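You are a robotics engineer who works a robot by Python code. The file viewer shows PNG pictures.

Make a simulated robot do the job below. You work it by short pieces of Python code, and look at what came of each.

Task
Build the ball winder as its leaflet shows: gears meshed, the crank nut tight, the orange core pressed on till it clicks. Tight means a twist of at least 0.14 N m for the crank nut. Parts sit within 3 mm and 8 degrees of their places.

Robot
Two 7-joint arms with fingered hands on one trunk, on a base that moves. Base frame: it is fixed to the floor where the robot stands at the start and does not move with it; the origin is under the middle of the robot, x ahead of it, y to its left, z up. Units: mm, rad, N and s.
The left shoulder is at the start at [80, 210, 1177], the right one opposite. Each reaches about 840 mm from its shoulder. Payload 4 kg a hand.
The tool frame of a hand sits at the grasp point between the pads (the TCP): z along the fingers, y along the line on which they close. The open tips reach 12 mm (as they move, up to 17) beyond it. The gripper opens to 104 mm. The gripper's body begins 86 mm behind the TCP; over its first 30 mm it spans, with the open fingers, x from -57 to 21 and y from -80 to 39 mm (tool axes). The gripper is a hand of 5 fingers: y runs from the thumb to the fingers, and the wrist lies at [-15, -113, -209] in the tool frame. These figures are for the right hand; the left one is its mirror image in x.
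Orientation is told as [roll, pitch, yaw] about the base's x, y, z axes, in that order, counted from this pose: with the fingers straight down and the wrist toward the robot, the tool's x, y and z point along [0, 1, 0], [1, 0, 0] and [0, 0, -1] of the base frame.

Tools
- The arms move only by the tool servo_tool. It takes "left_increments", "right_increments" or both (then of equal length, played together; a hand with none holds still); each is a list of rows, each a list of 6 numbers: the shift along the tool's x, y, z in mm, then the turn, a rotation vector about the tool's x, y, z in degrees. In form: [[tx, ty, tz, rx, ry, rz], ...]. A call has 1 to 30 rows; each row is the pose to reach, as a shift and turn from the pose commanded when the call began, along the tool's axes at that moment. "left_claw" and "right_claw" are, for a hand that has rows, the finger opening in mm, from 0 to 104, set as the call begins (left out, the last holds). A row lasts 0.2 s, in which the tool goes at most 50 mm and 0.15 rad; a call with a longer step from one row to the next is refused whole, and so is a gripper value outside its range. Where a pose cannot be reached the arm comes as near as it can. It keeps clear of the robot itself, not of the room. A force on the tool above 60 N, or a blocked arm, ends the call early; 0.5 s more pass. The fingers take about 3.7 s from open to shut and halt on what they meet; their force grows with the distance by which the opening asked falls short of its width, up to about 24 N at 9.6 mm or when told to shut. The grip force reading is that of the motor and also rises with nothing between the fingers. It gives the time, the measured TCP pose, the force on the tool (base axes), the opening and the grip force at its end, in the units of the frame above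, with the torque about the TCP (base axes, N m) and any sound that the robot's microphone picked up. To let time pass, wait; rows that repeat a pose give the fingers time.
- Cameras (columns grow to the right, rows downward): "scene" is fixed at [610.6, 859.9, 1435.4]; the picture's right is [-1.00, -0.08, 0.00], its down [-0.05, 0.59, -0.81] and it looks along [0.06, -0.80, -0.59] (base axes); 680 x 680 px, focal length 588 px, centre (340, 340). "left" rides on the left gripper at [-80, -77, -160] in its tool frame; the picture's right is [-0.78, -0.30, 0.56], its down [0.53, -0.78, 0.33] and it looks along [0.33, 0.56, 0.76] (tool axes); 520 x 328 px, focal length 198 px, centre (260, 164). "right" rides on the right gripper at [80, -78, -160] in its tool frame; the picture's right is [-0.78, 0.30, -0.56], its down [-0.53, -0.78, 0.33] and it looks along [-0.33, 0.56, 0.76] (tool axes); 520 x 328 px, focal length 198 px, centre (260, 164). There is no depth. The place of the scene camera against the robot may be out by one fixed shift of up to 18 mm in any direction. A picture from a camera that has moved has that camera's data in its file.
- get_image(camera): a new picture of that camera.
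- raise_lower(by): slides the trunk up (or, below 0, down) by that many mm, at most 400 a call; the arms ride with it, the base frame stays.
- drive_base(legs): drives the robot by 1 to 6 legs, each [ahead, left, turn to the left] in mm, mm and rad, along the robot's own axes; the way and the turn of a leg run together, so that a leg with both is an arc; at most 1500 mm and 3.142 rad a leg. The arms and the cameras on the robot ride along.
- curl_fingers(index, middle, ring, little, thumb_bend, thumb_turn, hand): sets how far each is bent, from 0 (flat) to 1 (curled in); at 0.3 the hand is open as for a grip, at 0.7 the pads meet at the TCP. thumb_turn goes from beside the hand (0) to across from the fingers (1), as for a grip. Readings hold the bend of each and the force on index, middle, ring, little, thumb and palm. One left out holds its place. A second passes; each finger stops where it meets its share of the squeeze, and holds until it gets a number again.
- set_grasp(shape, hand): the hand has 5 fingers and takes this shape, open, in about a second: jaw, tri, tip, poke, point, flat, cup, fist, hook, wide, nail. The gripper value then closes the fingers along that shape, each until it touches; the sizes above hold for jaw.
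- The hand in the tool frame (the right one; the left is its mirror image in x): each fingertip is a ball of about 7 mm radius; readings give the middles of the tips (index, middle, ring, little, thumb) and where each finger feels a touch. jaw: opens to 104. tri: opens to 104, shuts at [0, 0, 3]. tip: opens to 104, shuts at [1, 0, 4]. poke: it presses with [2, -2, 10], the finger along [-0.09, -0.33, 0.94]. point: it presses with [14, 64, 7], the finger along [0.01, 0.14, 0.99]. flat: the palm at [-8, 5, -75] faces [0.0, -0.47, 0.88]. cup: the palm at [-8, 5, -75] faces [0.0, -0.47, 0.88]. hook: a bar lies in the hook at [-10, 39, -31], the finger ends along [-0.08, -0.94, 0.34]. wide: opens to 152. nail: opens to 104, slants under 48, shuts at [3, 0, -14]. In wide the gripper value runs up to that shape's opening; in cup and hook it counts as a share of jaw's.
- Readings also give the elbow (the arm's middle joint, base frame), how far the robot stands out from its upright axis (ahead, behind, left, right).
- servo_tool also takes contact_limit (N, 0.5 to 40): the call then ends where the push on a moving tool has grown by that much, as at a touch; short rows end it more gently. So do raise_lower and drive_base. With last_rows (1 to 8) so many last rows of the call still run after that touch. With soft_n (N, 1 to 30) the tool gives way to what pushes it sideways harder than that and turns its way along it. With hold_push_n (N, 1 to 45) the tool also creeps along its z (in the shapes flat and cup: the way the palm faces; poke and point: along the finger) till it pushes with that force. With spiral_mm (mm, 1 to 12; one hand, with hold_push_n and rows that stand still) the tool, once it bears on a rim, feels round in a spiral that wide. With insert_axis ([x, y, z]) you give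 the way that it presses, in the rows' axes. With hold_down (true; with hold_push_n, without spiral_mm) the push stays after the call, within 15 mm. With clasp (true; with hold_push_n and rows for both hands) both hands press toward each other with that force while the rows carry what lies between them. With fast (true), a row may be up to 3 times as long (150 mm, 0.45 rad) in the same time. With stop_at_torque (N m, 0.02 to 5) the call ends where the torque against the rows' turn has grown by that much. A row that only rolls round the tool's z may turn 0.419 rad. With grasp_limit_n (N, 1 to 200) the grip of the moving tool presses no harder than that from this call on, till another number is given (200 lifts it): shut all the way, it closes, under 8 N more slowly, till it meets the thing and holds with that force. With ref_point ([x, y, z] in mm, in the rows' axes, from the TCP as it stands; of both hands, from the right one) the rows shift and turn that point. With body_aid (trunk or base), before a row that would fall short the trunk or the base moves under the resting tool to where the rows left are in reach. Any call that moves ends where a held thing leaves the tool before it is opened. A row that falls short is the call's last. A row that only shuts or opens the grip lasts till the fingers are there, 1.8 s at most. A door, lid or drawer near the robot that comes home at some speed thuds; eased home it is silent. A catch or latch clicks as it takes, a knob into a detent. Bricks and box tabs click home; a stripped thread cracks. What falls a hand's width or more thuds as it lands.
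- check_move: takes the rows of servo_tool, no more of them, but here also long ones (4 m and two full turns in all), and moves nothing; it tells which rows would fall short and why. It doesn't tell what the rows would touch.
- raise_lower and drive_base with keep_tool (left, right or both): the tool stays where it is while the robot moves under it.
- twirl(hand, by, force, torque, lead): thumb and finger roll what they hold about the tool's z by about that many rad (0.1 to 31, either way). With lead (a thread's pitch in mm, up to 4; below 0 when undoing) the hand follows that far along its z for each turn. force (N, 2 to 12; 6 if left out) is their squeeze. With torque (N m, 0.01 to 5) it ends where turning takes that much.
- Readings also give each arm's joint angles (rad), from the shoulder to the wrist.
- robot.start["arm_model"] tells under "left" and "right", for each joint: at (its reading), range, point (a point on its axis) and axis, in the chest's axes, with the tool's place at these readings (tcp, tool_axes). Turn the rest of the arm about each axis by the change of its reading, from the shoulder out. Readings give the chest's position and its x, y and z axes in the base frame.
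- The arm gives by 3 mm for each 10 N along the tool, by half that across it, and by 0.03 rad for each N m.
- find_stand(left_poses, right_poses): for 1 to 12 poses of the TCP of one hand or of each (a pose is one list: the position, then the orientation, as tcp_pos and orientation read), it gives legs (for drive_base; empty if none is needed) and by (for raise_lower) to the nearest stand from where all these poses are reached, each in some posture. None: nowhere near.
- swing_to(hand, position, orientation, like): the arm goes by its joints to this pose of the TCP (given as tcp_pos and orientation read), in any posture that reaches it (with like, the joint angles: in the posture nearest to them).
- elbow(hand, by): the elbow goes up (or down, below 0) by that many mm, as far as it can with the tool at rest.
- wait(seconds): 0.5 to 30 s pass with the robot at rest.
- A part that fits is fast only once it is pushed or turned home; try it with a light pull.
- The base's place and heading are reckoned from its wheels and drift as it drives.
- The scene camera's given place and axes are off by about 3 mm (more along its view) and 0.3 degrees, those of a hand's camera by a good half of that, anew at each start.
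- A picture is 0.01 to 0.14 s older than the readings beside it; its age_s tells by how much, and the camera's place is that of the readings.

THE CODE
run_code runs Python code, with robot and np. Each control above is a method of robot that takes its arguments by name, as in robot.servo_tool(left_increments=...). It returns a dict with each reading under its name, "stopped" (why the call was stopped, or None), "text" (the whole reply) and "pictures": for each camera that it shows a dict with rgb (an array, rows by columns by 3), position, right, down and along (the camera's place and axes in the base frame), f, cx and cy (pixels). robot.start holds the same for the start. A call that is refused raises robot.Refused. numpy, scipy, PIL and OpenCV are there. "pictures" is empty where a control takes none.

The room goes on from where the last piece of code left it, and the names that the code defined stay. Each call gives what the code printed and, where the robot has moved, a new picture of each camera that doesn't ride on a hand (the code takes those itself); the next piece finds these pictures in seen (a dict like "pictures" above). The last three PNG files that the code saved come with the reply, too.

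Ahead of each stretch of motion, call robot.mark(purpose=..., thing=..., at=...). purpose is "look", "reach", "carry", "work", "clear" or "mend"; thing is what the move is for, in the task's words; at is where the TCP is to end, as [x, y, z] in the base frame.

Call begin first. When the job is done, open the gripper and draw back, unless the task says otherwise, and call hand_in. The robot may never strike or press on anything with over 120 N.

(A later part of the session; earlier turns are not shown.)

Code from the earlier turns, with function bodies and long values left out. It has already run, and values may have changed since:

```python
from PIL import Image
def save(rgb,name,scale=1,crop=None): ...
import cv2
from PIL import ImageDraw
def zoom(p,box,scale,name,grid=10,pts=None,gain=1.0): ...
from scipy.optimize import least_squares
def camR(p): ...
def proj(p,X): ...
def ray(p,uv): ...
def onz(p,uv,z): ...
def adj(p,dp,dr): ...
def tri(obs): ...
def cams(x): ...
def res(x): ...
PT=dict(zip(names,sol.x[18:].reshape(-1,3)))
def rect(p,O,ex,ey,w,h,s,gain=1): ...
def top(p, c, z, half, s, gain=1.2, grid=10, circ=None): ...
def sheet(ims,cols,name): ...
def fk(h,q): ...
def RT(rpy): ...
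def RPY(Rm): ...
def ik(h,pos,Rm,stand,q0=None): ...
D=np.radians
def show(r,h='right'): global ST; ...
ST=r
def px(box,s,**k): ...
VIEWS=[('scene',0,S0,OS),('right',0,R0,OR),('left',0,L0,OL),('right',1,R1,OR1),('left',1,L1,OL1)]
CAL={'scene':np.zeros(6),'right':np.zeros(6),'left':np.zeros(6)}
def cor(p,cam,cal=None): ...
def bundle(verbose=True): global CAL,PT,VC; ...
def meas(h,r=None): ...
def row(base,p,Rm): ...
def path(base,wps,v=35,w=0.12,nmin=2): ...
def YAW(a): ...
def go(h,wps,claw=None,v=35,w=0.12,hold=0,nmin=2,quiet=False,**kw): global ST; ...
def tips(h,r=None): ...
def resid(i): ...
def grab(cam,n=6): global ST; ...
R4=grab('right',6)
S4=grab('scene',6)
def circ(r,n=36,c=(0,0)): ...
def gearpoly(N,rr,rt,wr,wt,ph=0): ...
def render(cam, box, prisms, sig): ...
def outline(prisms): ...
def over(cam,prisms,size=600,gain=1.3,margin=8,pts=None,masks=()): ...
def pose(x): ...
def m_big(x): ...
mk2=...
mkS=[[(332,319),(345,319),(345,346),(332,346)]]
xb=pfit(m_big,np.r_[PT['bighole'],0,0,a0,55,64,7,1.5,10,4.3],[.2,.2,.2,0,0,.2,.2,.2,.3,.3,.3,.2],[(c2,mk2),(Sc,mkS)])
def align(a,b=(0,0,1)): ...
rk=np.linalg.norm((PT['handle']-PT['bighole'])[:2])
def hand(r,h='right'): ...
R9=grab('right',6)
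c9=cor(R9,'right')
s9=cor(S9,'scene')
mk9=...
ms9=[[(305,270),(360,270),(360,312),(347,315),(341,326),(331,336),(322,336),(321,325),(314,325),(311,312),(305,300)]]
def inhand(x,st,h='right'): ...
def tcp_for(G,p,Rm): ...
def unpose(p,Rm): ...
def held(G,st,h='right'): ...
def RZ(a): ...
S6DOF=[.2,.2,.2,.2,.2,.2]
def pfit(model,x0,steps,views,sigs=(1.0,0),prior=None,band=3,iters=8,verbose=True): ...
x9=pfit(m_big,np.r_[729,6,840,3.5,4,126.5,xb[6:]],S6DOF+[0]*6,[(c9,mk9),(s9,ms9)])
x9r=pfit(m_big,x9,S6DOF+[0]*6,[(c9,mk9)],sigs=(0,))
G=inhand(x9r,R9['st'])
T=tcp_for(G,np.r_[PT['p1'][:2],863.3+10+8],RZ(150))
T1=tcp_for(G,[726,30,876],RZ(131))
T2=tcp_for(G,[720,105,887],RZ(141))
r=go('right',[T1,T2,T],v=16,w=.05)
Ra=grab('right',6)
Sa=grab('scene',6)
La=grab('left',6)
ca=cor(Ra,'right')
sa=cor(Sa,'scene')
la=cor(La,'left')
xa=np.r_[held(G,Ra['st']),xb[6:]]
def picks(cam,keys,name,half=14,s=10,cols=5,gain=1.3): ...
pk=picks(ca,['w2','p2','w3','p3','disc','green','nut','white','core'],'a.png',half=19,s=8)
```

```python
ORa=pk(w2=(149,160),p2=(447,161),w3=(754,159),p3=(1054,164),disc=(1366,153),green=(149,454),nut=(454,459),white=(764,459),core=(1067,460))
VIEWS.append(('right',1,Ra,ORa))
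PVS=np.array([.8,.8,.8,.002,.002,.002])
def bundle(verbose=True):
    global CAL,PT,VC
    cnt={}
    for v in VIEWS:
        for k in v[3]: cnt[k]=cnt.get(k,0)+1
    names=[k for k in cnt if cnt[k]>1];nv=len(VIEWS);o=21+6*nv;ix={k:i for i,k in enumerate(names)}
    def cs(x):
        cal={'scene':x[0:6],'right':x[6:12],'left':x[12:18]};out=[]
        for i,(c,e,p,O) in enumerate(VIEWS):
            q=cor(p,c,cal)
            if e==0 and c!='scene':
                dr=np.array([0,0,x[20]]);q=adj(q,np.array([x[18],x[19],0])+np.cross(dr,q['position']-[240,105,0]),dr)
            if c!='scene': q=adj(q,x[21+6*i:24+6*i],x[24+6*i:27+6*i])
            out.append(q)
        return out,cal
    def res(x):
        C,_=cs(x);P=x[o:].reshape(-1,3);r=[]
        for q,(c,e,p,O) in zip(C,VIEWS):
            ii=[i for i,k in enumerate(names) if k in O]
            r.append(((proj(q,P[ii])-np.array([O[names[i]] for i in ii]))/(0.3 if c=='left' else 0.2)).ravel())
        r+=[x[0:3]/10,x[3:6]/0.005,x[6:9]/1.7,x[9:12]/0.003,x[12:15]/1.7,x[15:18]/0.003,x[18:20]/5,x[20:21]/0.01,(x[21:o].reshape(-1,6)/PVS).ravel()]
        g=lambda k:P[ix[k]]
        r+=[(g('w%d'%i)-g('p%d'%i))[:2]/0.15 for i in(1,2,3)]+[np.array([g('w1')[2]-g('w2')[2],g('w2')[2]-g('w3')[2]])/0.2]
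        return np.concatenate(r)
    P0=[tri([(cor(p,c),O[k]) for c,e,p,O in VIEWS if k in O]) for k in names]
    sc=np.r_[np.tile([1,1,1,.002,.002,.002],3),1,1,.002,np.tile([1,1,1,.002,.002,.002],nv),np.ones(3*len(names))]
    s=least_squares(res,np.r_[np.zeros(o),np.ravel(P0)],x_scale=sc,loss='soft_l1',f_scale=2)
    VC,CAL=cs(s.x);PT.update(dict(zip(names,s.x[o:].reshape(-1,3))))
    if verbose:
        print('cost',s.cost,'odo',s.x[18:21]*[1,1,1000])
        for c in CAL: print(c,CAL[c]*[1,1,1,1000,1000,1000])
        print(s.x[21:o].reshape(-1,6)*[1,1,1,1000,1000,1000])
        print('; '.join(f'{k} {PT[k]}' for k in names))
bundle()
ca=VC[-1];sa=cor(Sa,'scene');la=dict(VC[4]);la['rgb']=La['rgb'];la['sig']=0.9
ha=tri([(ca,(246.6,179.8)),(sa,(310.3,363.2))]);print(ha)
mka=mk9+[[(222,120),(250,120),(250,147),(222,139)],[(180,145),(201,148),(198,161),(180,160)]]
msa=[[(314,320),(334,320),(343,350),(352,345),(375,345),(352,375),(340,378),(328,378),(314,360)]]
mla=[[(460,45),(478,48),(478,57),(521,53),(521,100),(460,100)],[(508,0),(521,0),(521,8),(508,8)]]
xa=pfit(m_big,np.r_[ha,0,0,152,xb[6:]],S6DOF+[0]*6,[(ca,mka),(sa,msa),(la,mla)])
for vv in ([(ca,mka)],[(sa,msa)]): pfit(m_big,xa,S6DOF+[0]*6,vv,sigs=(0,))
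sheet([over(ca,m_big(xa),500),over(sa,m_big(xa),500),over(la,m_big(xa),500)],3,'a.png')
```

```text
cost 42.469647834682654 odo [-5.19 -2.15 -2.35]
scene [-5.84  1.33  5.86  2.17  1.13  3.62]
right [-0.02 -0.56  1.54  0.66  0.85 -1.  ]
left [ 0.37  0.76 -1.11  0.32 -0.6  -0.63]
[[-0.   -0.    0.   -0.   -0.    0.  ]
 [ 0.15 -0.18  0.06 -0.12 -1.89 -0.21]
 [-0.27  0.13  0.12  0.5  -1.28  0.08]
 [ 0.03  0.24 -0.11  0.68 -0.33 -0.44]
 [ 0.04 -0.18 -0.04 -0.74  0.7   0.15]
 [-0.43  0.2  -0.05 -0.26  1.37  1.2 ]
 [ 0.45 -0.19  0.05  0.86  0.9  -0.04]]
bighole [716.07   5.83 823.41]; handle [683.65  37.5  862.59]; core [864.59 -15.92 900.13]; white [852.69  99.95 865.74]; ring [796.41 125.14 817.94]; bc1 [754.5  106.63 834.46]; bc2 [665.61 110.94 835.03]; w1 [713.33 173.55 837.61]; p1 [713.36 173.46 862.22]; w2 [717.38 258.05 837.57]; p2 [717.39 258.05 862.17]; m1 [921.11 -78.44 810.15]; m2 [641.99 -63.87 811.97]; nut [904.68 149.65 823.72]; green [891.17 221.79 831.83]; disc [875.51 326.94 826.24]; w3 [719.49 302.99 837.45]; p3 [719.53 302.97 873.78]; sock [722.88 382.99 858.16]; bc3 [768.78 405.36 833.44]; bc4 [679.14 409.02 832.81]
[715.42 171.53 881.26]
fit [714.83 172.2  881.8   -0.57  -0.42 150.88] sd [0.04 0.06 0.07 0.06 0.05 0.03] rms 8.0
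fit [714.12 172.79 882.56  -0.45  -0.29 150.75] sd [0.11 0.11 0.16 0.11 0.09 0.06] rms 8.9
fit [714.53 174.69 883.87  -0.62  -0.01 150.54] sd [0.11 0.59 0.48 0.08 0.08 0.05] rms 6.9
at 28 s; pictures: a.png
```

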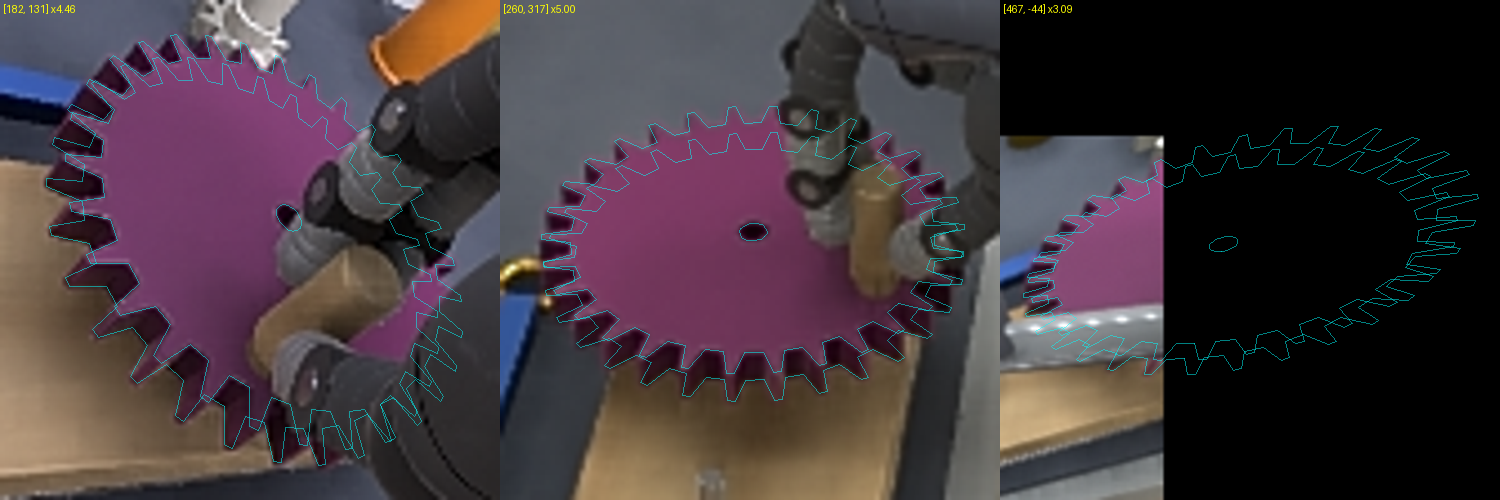

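```python
def rel(h,ds,**kw):
    ph,Rh=meas(h);return go(h,[(ph+np.array(d,float),Rh) for d in ds],**kw)
def locate(p,cam,ref=None): return cor(p,cam)
G=inhand(xa,Ra['st'])
r=rel('right',[(-1.3,1.1,-5),(-1.3,1.1,-19)],v=4,contact_limit=3);hand(r)
Rb=grab('right',6);Sb=grab('scene',6);Lb=grab('left',6)
def lcam(p):
    q=dict(VC[4]);q['rgb']=p['rgb'];q['sig']=0.9;return q
cb=adj(cor(Rb,'right'),[.45,-.19,.05],[.00086,.0009,0]);sb=cor(Sb,'scene');lb=lcam(Lb)
x0=np.r_[held(G,Rb['st']),xb[6:]];print(x0[:6])
msb=[[(a,b+9) for a,b in msa[0]]];mlb=[[(a,b+7) for a,b in mla[0]]]
xc=pfit(m_big,x0,S6DOF+[0]*6,[(cb,mka),(sb,msb),(lb,mlb)])
sheet([over(c,m_big(xc),500,pts=[PT['p1'],PT['p2']]) for c in(cb,sb,lb)],3,'a.png')
```

```text
t 29.8 stopped None | pos [671.0, 194.9, 885.5] rpy [  0.69 -18.51 -32.6 ] F [-0.9, 0.6, -1.5] M [0.06, 0.03, -0.02] w 9.8 g 10.0 ff [6.7, 3.1, 0.0, 0.1, 9.1, 0.0]
tips [[9.5, 10.0, 3.7], [-8.3, 10.7, 2.9], [0.8, -11.5, 2.9]] touch [[6.2, 6.6, 2.6], [-4.5, 7.9, 2.4], None, None, [1.2, -7.2, 4.1]]
[713.48 171.36 862.35  -0.6   -0.47 150.71]
fit [712.8  170.67 861.45   0.22  -0.98 148.67] sd [0.06 0.07 0.09 0.07 0.07 0.04] rms 8.9
at 30 s; pictures: scene, a.png
```

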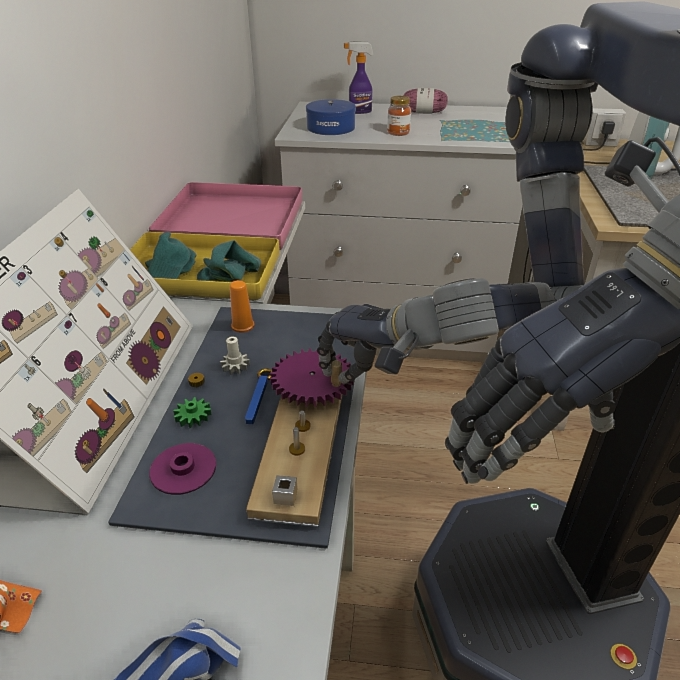

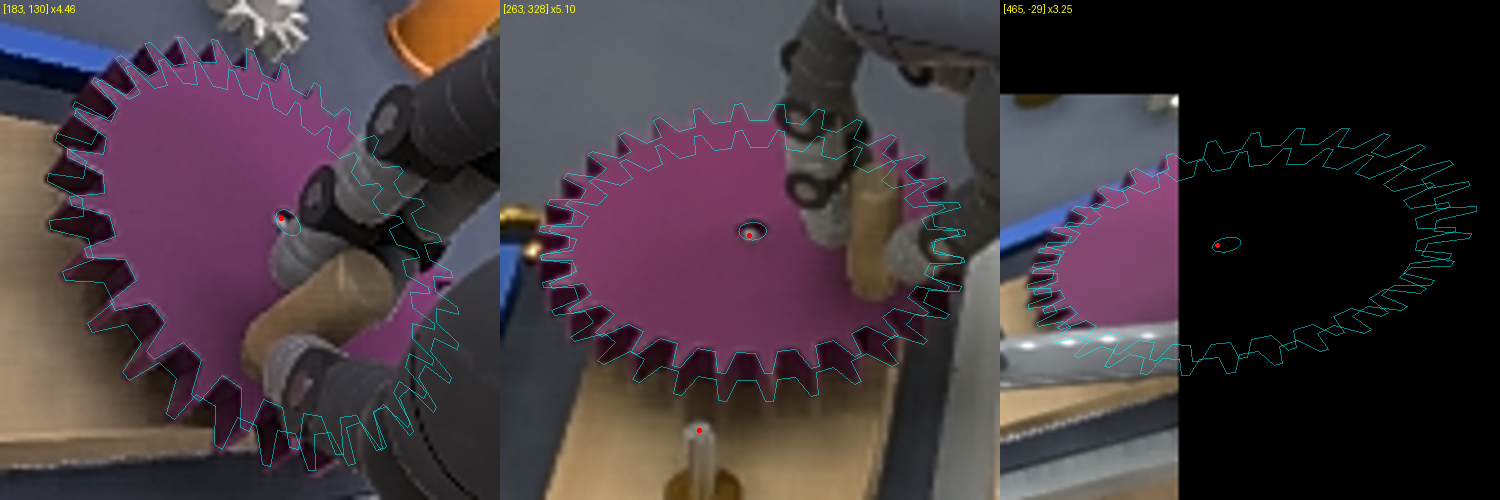

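```python
G=inhand(xc,Rb['st'])
r=rel('right',[(0.5,1.6,-2),(0.5,1.8,-14.5)],v=3,contact_limit=3);hand(r)
Rb=grab('right',6);Sb=grab('scene',6);Lb=grab('left',6)
cb=adj(cor(Rb,'right'),[.45,-.19,.05],[.00086,.0009,0]);sb=cor(Sb,'scene');lb=lcam(Lb)
x0=np.r_[held(G,Rb['st']),xb[6:]];print(x0[:6])
msb=[[(a,b+17) for a,b in msa[0]]];mlb=[[(a,b+12) for a,b in mla[0]]]
xd=pfit(m_big,x0,S6DOF+[0]*6,[(cb,mka),(sb,msb),(lb,mlb)])
sheet([over(c,m_big(xd),500,pts=[PT['p1'],PT['p2']]) for c in(cb,sb,lb)],3,'a.png')
```

```text
t 31.6 stopped None | pos [671.7, 199.5, 872.3] rpy [  0.69 -18.51 -32.6 ] F [0.3, 0.5, -0.9] M [0.03, 0.05, -0.01] w 9.7 g 10.0 ff [7.4, 4.0, 0.1, 0.0, 9.2, 0.1]
tips [[9.5, 10.0, 3.7], [-8.3, 10.7, 2.9], [1.0, -13.0, 3.0]] touch [[5.2, 7.1, 3.2], [-5.4, 7.0, 1.6], None, None, [0.5, -6.6, 4.5]]
[713.5  175.27 848.25   0.22  -0.98 148.67]
fit [712.86 173.87 850.68  -1.56  -1.98 146.51] sd [0.06 0.08 0.11 0.08 0.08 0.04] rms 10.6
at 32 s; pictures: scene, a.png
```

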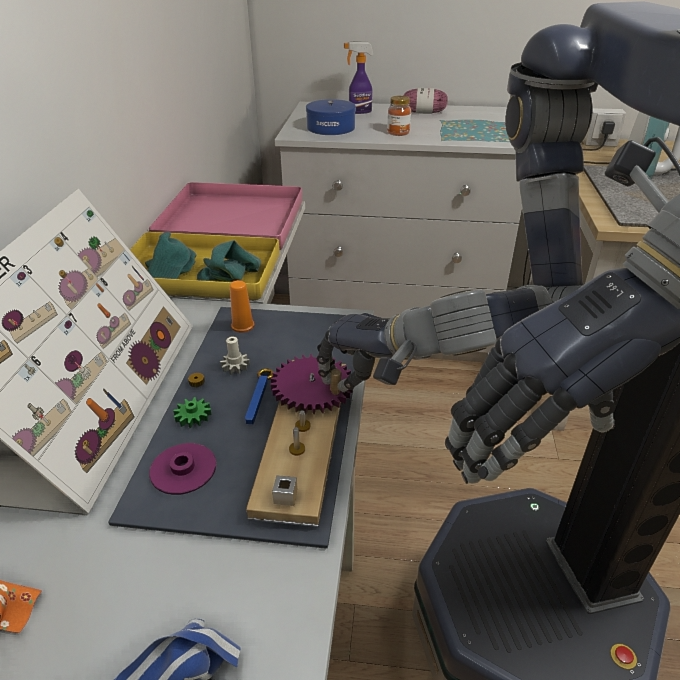

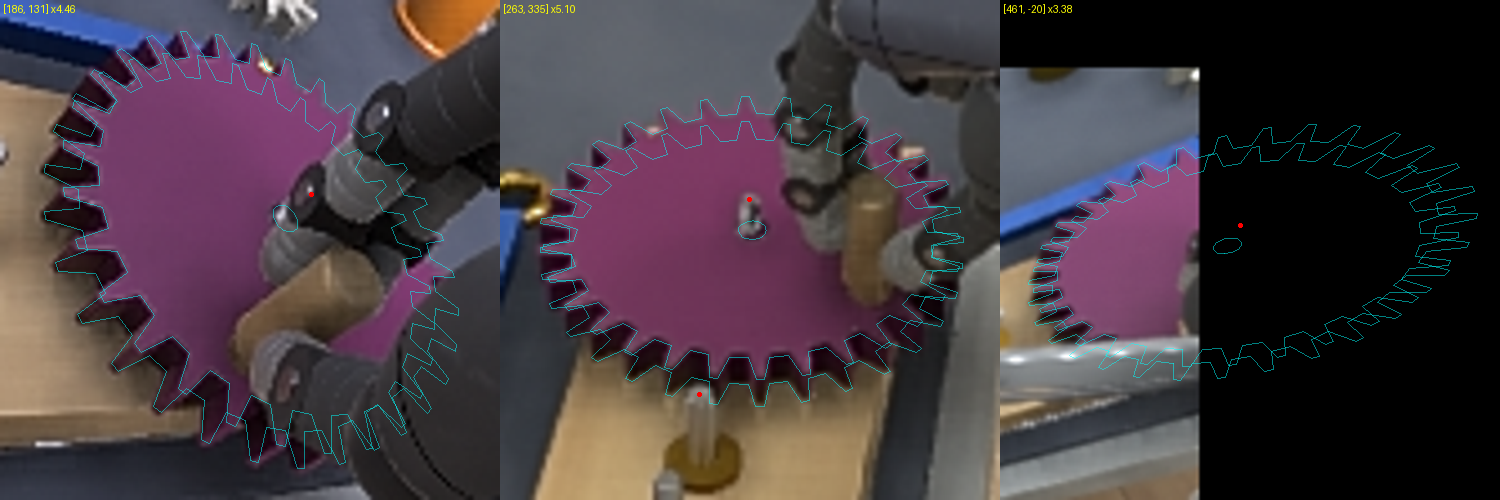

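```python
def go(h,wps,claw=None,v=35,w=0.12,hold=0,pre=0,nmin=2,quiet=False,**kw):
    global ST
    rows=path(meas(h),wps,v,w,nmin);rows=[[0.]*6]*pre+rows+[rows[-1]]*hold
    a={h+'_increments':rows}
    if claw is not None: a[h+'_claw']=claw
    r=robot.servo_tool(**a,**kw);ST=r
    if not quiet:
        show(r,h)
        for l in r['text'].split('\n'):
            if 'sound' in l or 'heard' in l: print(l)
    return r
ph,Rh=meas('right')
robot.mark(purpose='clear',thing='crank gear',at=[705,190,940])
r=go('right',[(ph+[0,0,40],Rh),((705,190,940),RT(D([0,-10,-18])))],claw=34,pre=1,v=18);hand(r)
Rb=grab('right',6);Sb=grab('scene',6);Lb=grab('left',6)
cb=cor(Rb,'right');sb=cor(Sb,'scene');lb=lcam(Lb)
x0=np.r_[PT['w1']+[0,0,10],0,0,146.5,xb[6:]]
sheet([over(c,m_big(x0),500,pts=[PT['p1'],PT['p2']]) for c in(cb,sb,lb)],3,'a.png')
```

```text
t 34.5 stopped None | pos [705.1, 188.4, 939.4] rpy [  0.34  -9.91 -17.82] F [-0.4, 0.2, -0.4] M [-0.01, -0.02, 0.0] w 35.7 g 0.1 ff [0.0, 0.1, 0.0, 0.1, 0.1, 0.0]
tips [[8.8, 24.9, 3.6], [-8.9, 23.6, 3.3], [0.1, -24.9, 2.7]] touch None
at 35 s; pictures: scene, a.png
```

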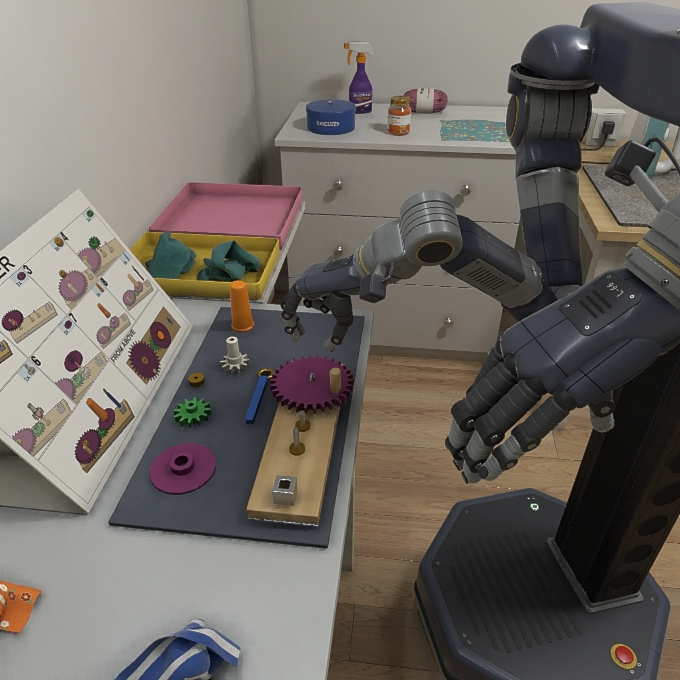

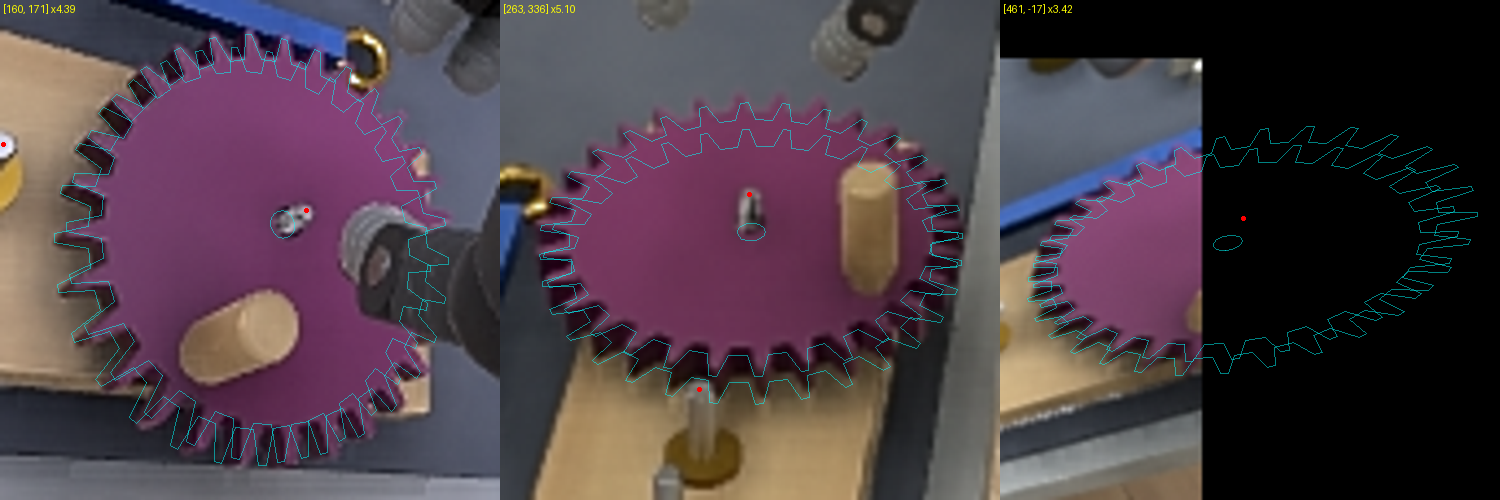

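```python
def hull(cam,X,pad=2):
    uv=proj(cam,np.array(X));uv=np.vstack([uv+d for d in [(pad,0),(-pad,0),(0,pad),(0,-pad)]]).astype(np.float32)
    return cv2.convexHull(uv)[:,0].tolist()
def cylpts(c,r,z0,z1): return np.vstack([np.c_[circ(r,16,c),np.full(16,z)] for z in(z0,z1)])
def knobmask(cam,x): return hull(cam,cylpts(x[:2]+rk*np.array([np.cos(D(x[5])),np.sin(D(x[5]))]),9,x[2],x[2]+40))
x0[5]=145;x0[2]=849
mm=lambda c:[knobmask(c,x0),hull(c,cylpts(PT['w1'],4.5,847,863)),hull(c,cylpts(PT['w2'],4.5,837,863))]
mcb=mm(cb)+[[(236,216),(280,212),(280,250),(240,246)],[(195,168),(280,168),(280,196),(240,193),(225,181)]]
xe=pfit(m_big,x0,S6DOF+[0]*6,[(cb,mcb),(sb,mm(sb)),(lb,mm(lb))])
pfit(m_big,xe,S6DOF+[0]*6,[(sb,mm(sb)),(lb,mm(lb))],sigs=(0,))
for vv in ((cb,mcb),(sb,mm(sb)),(lb,mm(lb))): pfit(m_big,np.r_[PT['w1'][:2],xe[2:]],[0,0,.2,.2,.2,.2,0,0,0,0,.2,0],[vv],sigs=(0,))
pfit(m_big,xb,[.2,.2,.2,0,0,.2,0,0,0,0,.3,0],[(VC[5],mk2),(VC[0],mkS)])
zoom(Rb,(120,170,280,290),9,'a.png',gain=1.3)
```

```text
fit [713.08 173.46 850.85  -0.18  -0.15 147.84] sd [0.03 0.05 0.07 0.06 0.06 0.03] rms 9.1
fit [713.69 172.75 850.29  -0.43   0.05 147.83] sd [0.05 0.08 0.09 0.07 0.07 0.04] rms 8.5
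fit [713.33 173.55 850.7   -0.12  -0.56 148.05  54.45  63.32   6.03   2.3   11.37] sd [0.08 0.14 0.12 0.05 0.2 ] rms 10.0
fit [713.33 173.55 851.08  -0.13   0.19 147.7   54.45  63.32   6.03   2.3   10.9 ] sd [0.05 0.07 0.07 0.05 0.15] rms 7.8
fit [713.33 173.55 851.1   -0.96  -0.18 147.87  54.45  63.32   6.03   2.3    9.76] sd [0.25 0.27 0.22 0.08 0.29] rms 9.4
fit [715.9    5.85 823.15   0.     0.    75.89  54.45  63.32   6.03   2.3   10.44] sd [0.03 0.05 0.07 0.02 0.13] rms 8.3
at 35 s; pictures: a.png
```

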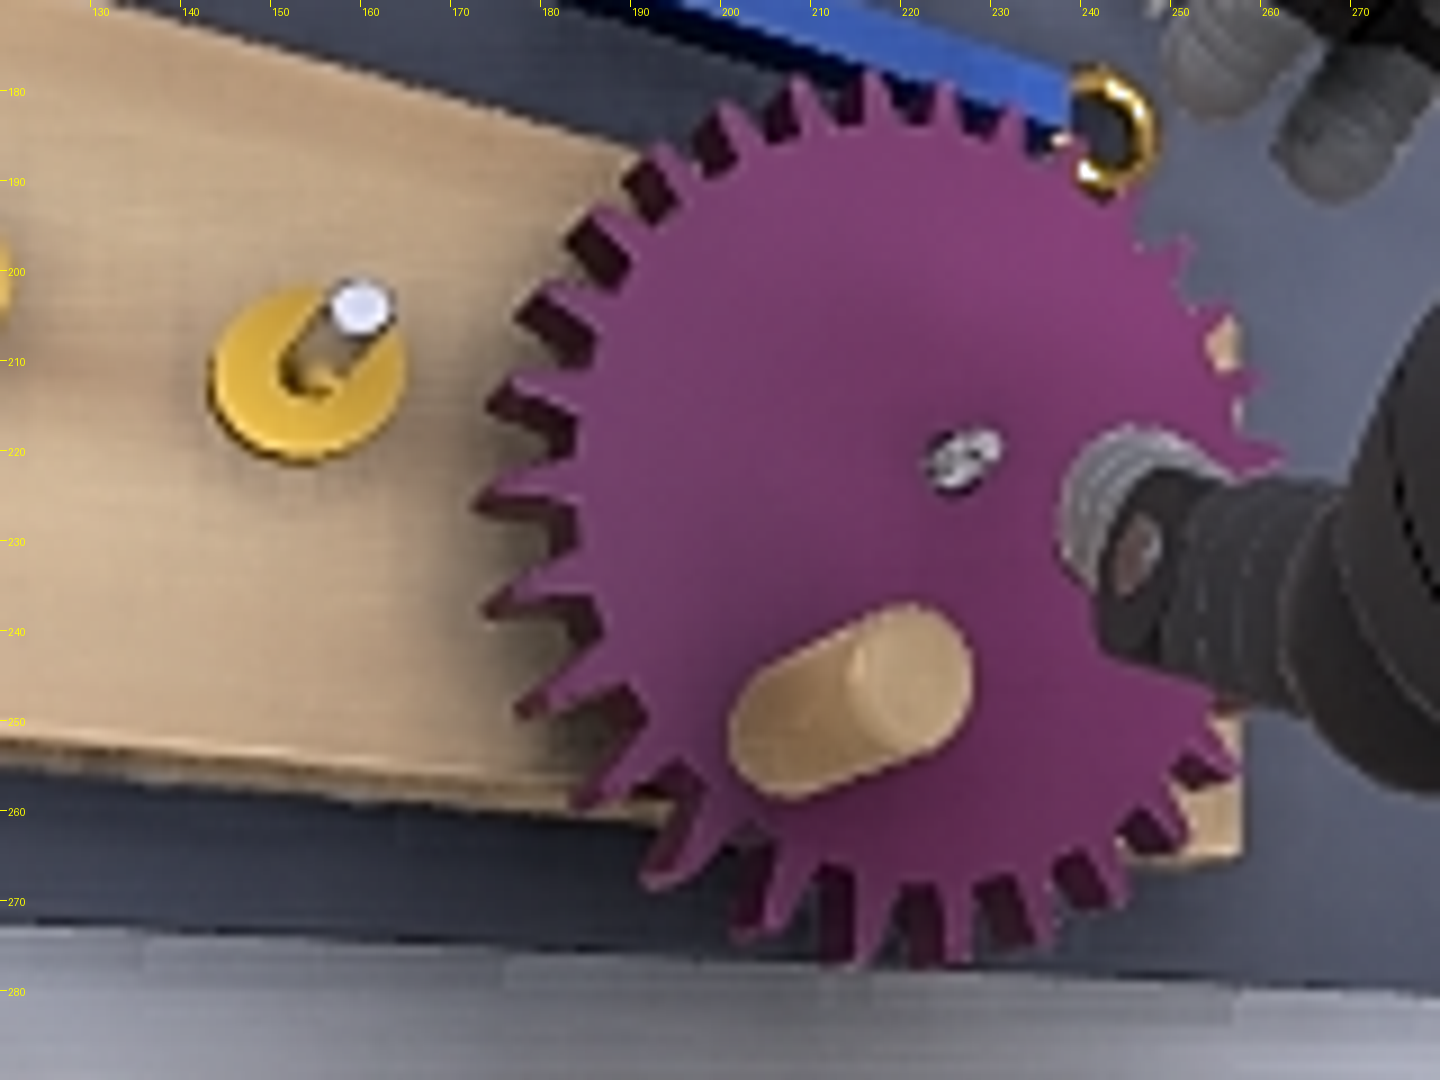

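```python
I3=np.eye(3)
def cyl(p,Rm,r,z0,z1,r1=None): return (p,Rm,circ(r),circ(r if r1 is None else r1),z0,z1)
def m_pin(x):
    p=np.array(x[:3]);return [cyl(p,I3,x[3],-x[4],0),cyl(p,I3,x[5],0,x[6])]
for i in (2,4): VC[i]['sig']=0.9
xp2=pfit(m_pin,np.r_[PT['w2'],11,2.5,4,24.6],[.2]*7,[(VC[1],[]),(VC[3],[]),(VC[4],[]),(VC[6],[])],sigs=(0,))
xp3=pfit(m_pin,np.r_[PT['w3'],11,2.5,4,36.3],[.2]*7,[(VC[1],[]),(VC[3],[]),(VC[4],[]),(VC[6],[])],sigs=(0,))
def m_nut(x):
    p,Rm=pose(x);return [cyl(p,Rm,x[6],-x[7],0),cyl(p,Rm,x[8],0,0)]
xn=pfit(m_nut,np.r_[PT['nut'],0,0,0,12,11,3],[.2,.2,.2,0,0,0,.2,.2,.2],[(VC[0],[]),(VC[3],[]),(VC[5],[]),(VC[6],[])],sigs=(0,))
def m_green(x):
    p,Rm=pose(x);g=gearpoly(12,*x[6:10]);return [(p,Rm,g,g,-x[10],0),cyl(p,Rm,x[11],0,x[12]),cyl(p,Rm,4.15,x[12],x[12])]
def m_white(x):
    p,Rm=pose(x);g=gearpoly(10,*x[6:10]);return [(p,Rm,g,g,-x[10],0),cyl(p,Rm,x[11],0,x[12]),cyl(p,Rm,x[13],x[12],x[14]),cyl(p,Rm,4.15,x[14],x[14])]
def m_disc(x):
    p,Rm=pose(x);return [cyl(p,Rm,x[6],-x[7],0),cyl(p,Rm,x[8],0,x[9]),cyl(p,Rm,x[10],x[9],x[9])]
def m_core(x):
    p,Rm=pose(x);return [cyl(p,Rm,x[6],0,x[7]),cyl(p,Rm,x[8],x[7],x[9],x[10])]
ang=lambda v:np.degrees(np.arctan2(v[1],v[0]))
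ag=ang(onz(VC[0],(135+329/6,360+375/6),823)-PT['green']);aw=ang(onz(VC[5],(50+590/6,20+519/6),823)-PT['white'])
xg=pfit(m_green,np.r_[PT['green'][:2],823,0,0,ag,19,27.5,6,2,11,8,9],[.2,.2,.2,0,0,.3]+[.2]*7,[(VC[0],[]),(VC[1],[]),(VC[3],[]),(VC[6],[])])
xw=pfit(m_white,np.r_[PT['white'][:2],823,0,0,aw,15,23.5,6,2,11,12,8,9,42.5],[.2,.2,.2,0,0,.3]+[.2]*9,[(VC[0],[]),(VC[1],[]),(VC[5],[])])
xdi=pfit(m_disc,np.r_[PT['disc'][:2],815,0,0,0,44,3,15,11,9.3],[.2,.2,.2,0,0,0]+[.2]*5,[(VC[0],[]),(VC[1],[]),(VC[3],[]),(VC[6],[])])
xco=pfit(m_core,np.r_[PT['core'][:2],812,0,0,0,20,4,18,88,14],[.2,.2,.2,0,0,0]+[.2]*5,[(VC[0],[]),(VC[1],[]),(VC[3],[]),(VC[5],[])])
p1m=[cyl(PT['w1'],I3,4,0,13.5),cyl(PT['w1'],I3,3,13.5,24.6)]
sheet([over(VC[6],m_pin(xp3),350),over(VC[5],m_nut(xn),350),over(VC[0],m_green(xg),350),over(VC[5],m_white(xw),350),over(VC[6],m_disc(xdi),350),over(VC[5],m_core(xco),350),over(VC[0],p1m,350),over(VC[1],p1m,350)],4,'a.png')
```

```text
fit [717.22 257.93 838.06  10.99   3.17   3.37  23.81] sd [0.05 0.03 0.11 0.04 0.2  0.04 0.15] rms 8.1
fit [719.47 302.84 837.54  11.14   2.99   3.55  36.51] sd [0.04 0.02 0.1  0.03 0.17 0.03 0.13] rms 9.6
fit [904.99 149.6  823.13   0.     0.     0.    12.2    9.26   2.91] sd [0.07 0.03 0.07 0.03 0.12 0.04] rms 8.5
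fit [891.18 222.05 821.81   0.     0.    97.38  17.87  27.51   7.93   2.22  10.31   8.82   9.98] sd [0.04 0.04 0.05 0.07 0.2  0.07 0.19 0.13 0.13 0.07 0.08] rms 9.0
fit [ 852.66   99.79  822.38    0.      0.   -169.15   14.74   23.97    5.81    2.64   10.68   12.03   11.16    8.94   42.7 ] sd [0.03 0.02 0.04 0.06 0.05 0.05 0.09 0.08 0.2  0.04 0.08 0.02 0.05] rms 9.5
fit [875.38 326.84 812.87   0.     0.     0.    44.68   2.96  16.14  12.96   9.19] sd [0.03 0.01 0.03 0.02 0.06 0.03 0.04 0.03] rms 5.7
fit [864.97 -17.01 812.47   0.     0.     0.    21.41  15.03  18.16  86.11  13.84] sd [0.11 0.12 0.22 0.13 0.31 0.09 0.21 0.06] rms 16.0
at 35 s; pictures: a.png
```

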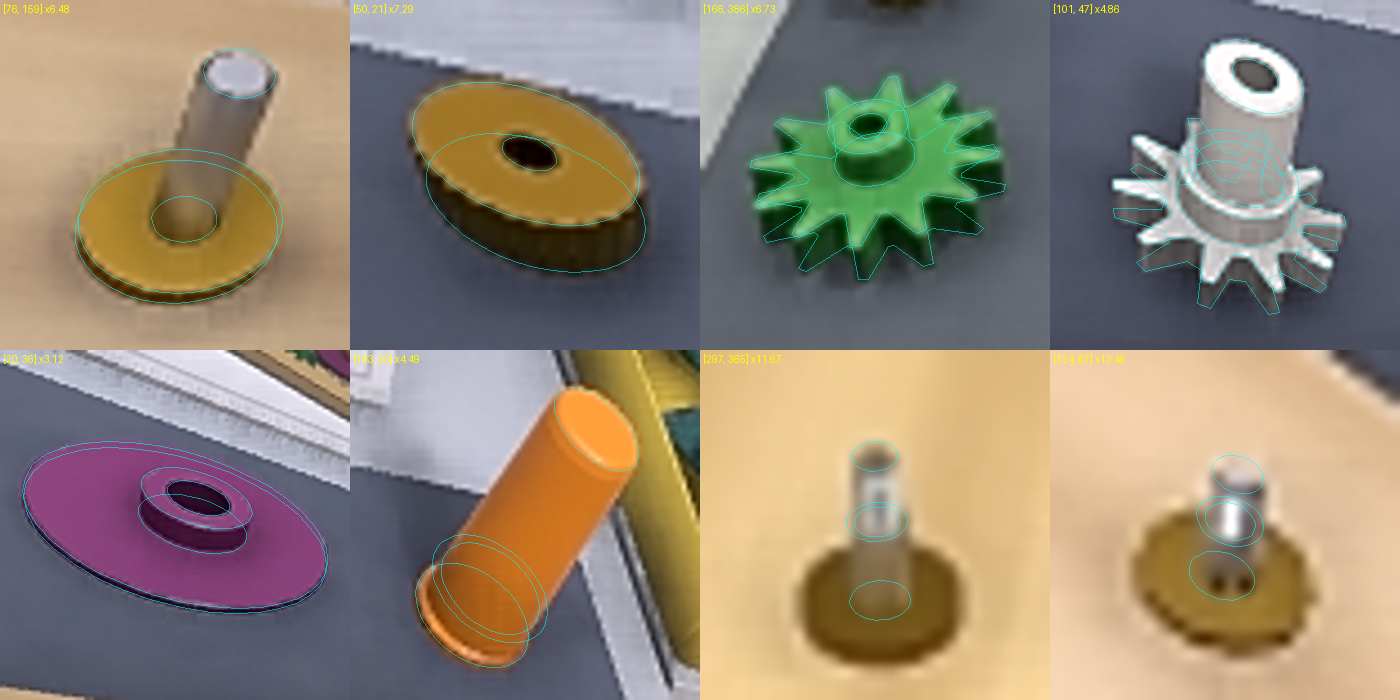

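```python
c4=cor(R4,'right');s4=cor(S4,'scene')
mk4=[[(243,190),(249,176),(264,160),(268,150),(305,125),(335,125),(335,250),(268,245),(264,224),(252,218),(243,208)]]
ms4=[[(322,250),(365,250),(360,290),(345,300),(342,313),(331,313),(327,300)]]
x4r=pfit(m_big,np.r_[704.2,15,872,12,14.4,126.3,xb[6:]],S6DOF+[0,0,0,0,.3,0],[(c4,mk4)],sigs=(1.2,0.6,0))
x4s=pfit(m_big,x4r,S6DOF+[0,0,0,0,.3,0],[(s4,ms4)],sigs=(1,0),prior=[3,3,3,5,5,5,1,1,1,1,3,1])
sheet([over(c4,m_big(x4r),650),over(s4,m_big(x4s),650)],2,'a.png')
zoom(Ra,(50,0,175,80),10,'b.png',gain=1.2)
```

```text
fit [705.67  13.59 872.77  17.44  18.78 125.57  54.45  63.32   6.03   2.3   10.97] sd [0.08 0.15 0.24 0.12 0.11 0.07 0.13] rms 8.3
fit [708.52  16.24 873.8   16.64  19.28 129.85  54.45  63.32   6.03   2.3   11.03] sd [0.11 0.91 0.59 0.11 0.08 0.13 0.16] rms 8.6
at 35 s; pictures: a.png, b.png
```

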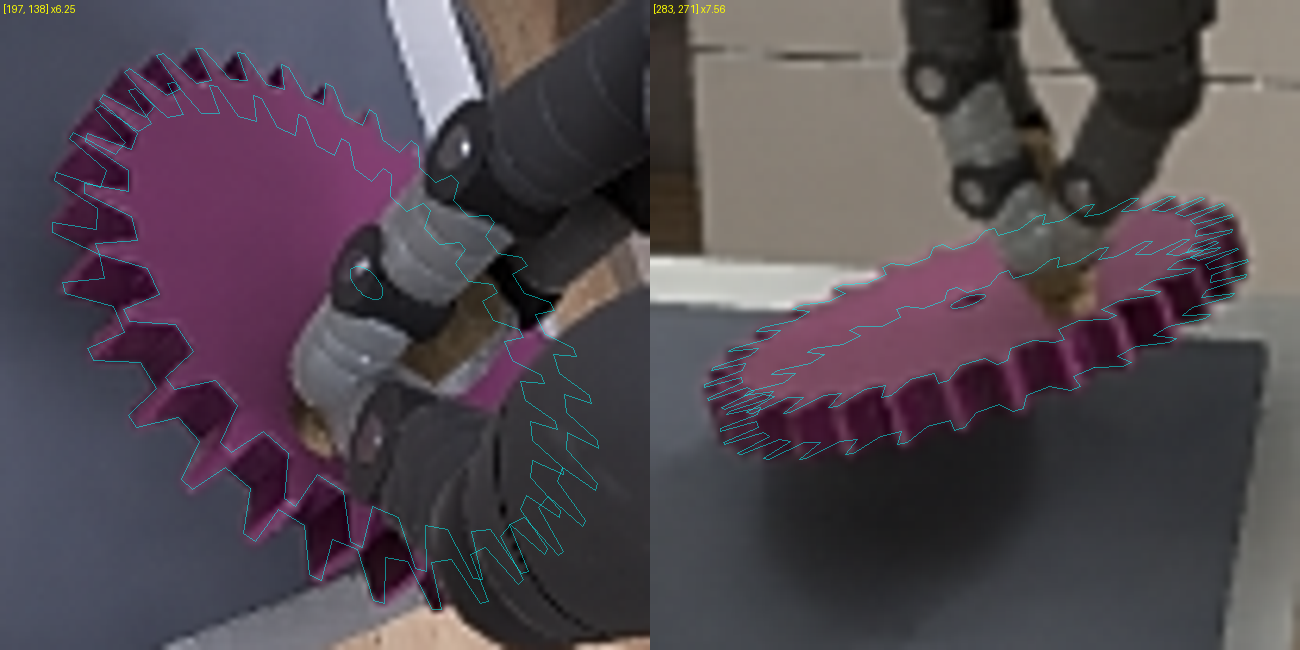

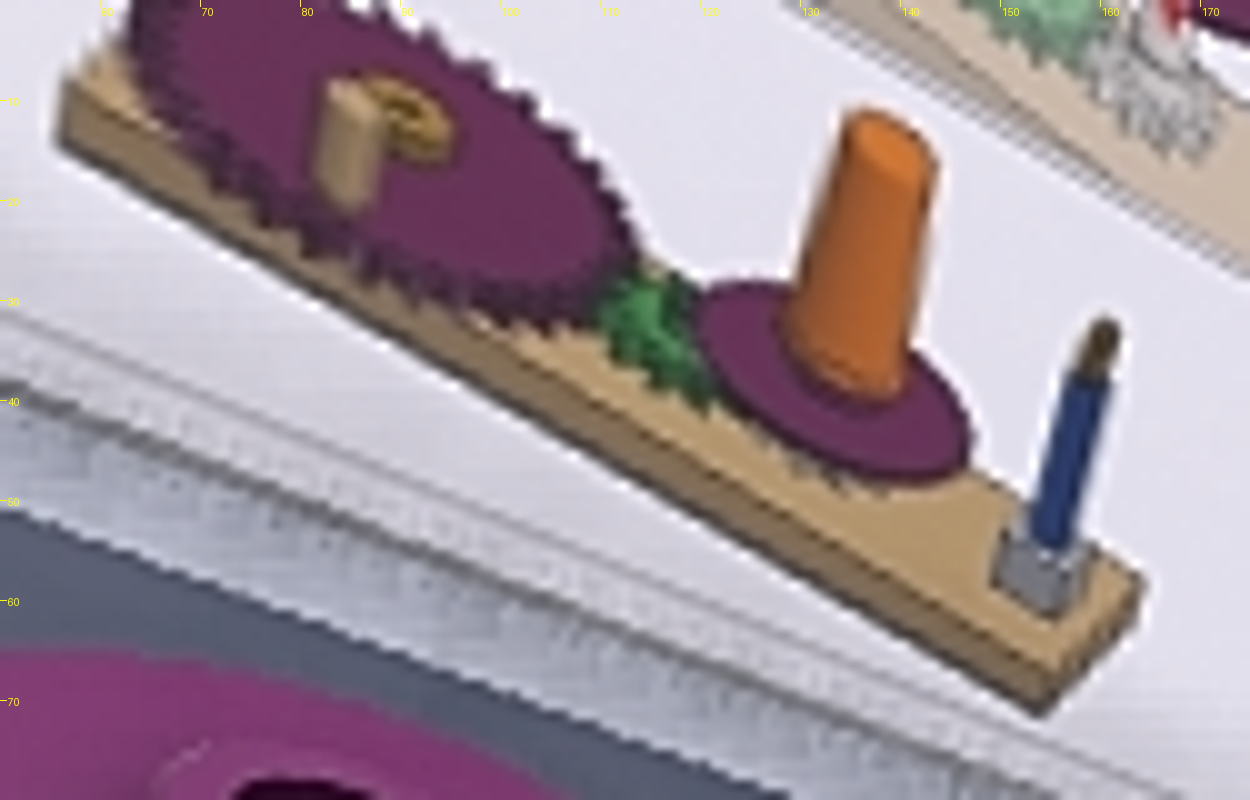

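```python
robot.mark(purpose='reach',thing='crank nut',at=[905,150,822])
r=robot.set_grasp(shape='tip',hand='right');show(r);print(r['right_fingertips'])
r=go('right',[((850,165,920),RT(D([0,-2,12]))),((905,149.5,852),YAW(20))],claw=40,v=30,grasp_limit_n=8);hand(r)
print(r['right_joint angles'],r['right_elbow'],r['chest position'])
Rn=grab('right',6);Sn=grab('scene',6);cn=cor(Rn,'right');sn=cor(Sn,'scene')
zoom(Rn,(0,0,520,328),2.6,'r.png',grid=50,pts=[proj(cn,v) for v in PT.values()],gain=1.2)
sheet([over(c,m_nut(xn),500,margin=35,pts=tips('right')[[0,4]]) for c in(cn,sn)],2,'a.png')
```

```text
t 35.4 stopped None | pos [705.0, 188.6, 939.2] rpy [  0.23  -9.97 -17.99] F [-0.4, -0.5, -0.1] M [-0.05, -0.01, 0.0] w 98.9 g 0.1 ff [0.0, 0.1, 0.1, 0.0, 0.0, 0.1]
[[1.3, 58.8, 2.9], [-8.7, -3.6, -45.6], [-24.9, -6.8, -55.1], [-36.9, -9.7, -61.1], [-0.6, -57.4, 2.2]]
t 38.0 stopped None | pos [906.0, 151.2, 852.7] rpy [-0.06  0.06 20.11] F [0.3, -0.2, 0.9] M [-0.01, -0.01, 0.02] w 41.0 g 0.0 ff [0.0, 0.0, 0.0, 0.0, 0.1, 0.0]
tips [[0.3, 27.5, 4.2], [-8.6, -3.9, -46.7], [-1.0, -28.5, 2.6]] touch None
[-0.557, 0.904, 0.913, 1.201, -0.461, -1.19, -0.375] [511.9, 110.2, 983.0] [240.2, 108.3, 1176.6]
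at 38 s; pictures: scene, r.png, a.png
```

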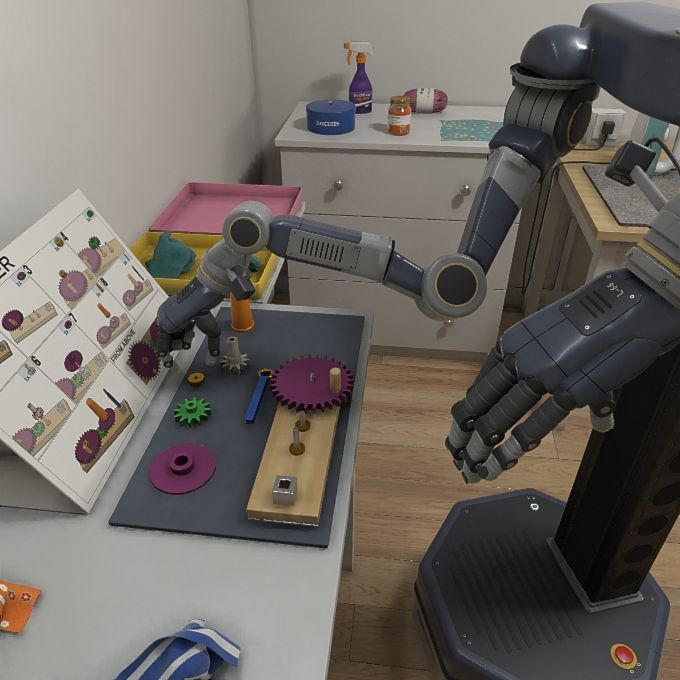

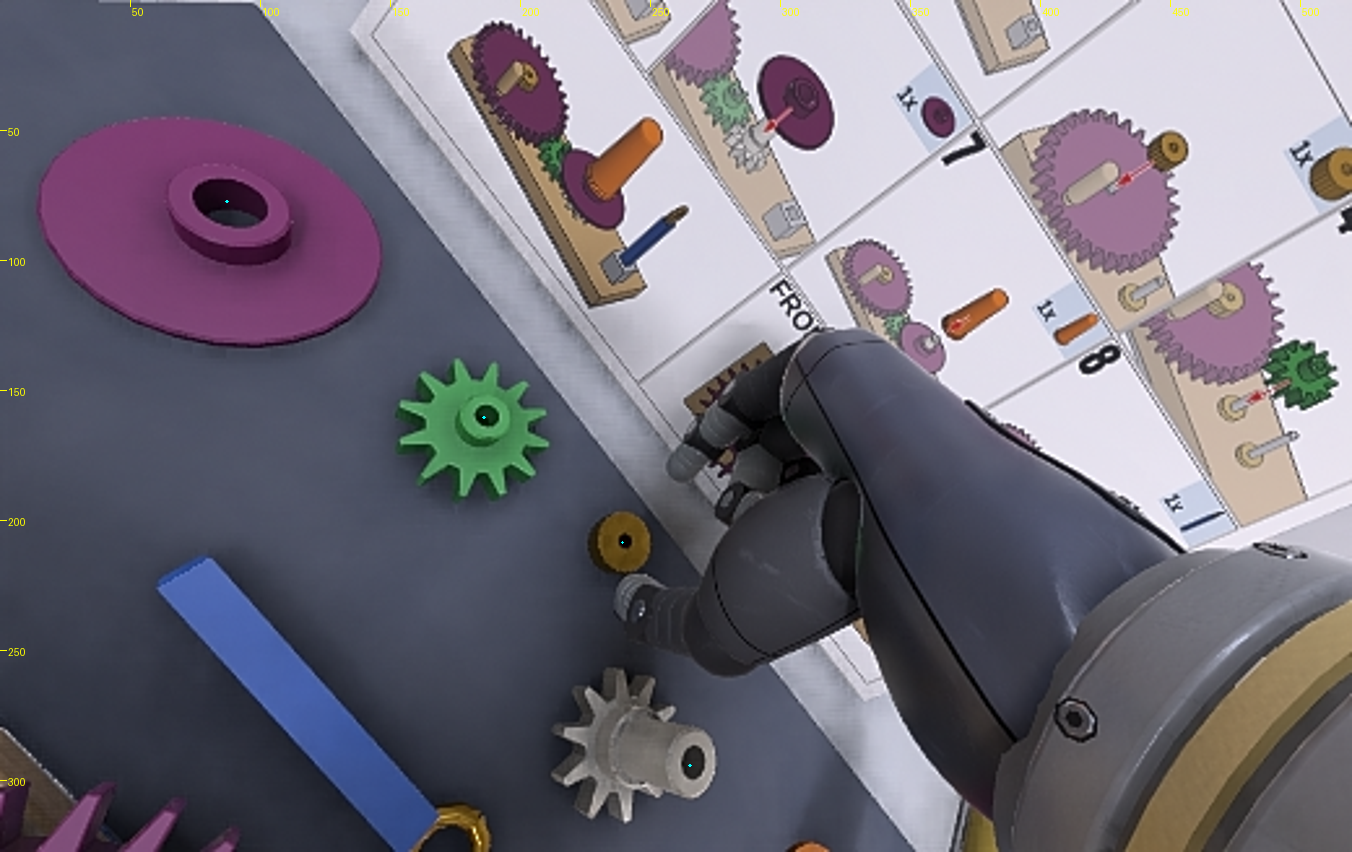

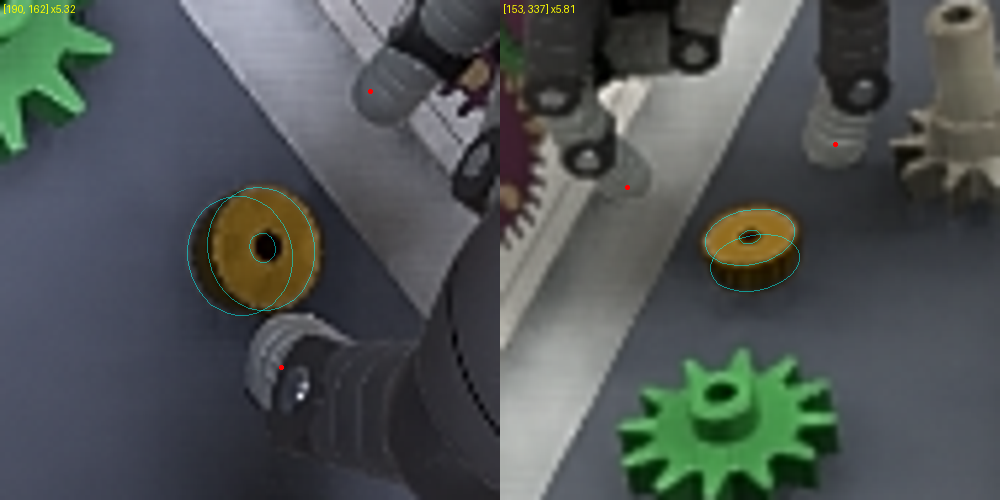

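```python
xn1=pfit(m_nut,xn,[.2,.2,0,0,0,0,0,0,0],[(cn,[[(235,220),(260,220),(260,240),(235,240)]])],sigs=(0,))
r=go('right',[(np.r_[xn1[:2]+[0.2,0.3],822.0],YAW(20))],claw=34,v=10,contact_limit=4);hand(r)
Rn2=grab('right',4);cn2=cor(Rn2,'right')
ph,Rh=meas('right');print(Rh.T@(xn1[:3]-ph))
sheet([over(cn2,m_nut(xn1),500,margin=25,pts=tips('right')[[0,4]])],1,'a.png')
```

```text
fit [906.08 148.86] sd [0.04 0.04] rms 5.9
t 39.8 stopped None | pos [906.1, 148.7, 821.3] rpy [ 0.    0.11 19.94] F [-0.8, -0.3, 0.4] M [0.0, 0.0, -0.01] w 35.0 g 0.0 ff [0.0, 0.0, 0.0, 0.0, 0.1, 0.0]
tips [[0.0, 23.8, 4.3], [-8.6, -3.9, -46.7], [-0.6, -25.3, 2.9]] touch None
[ 0.16  0.03 -1.83]
at 40 s; pictures: scene, a.png
```

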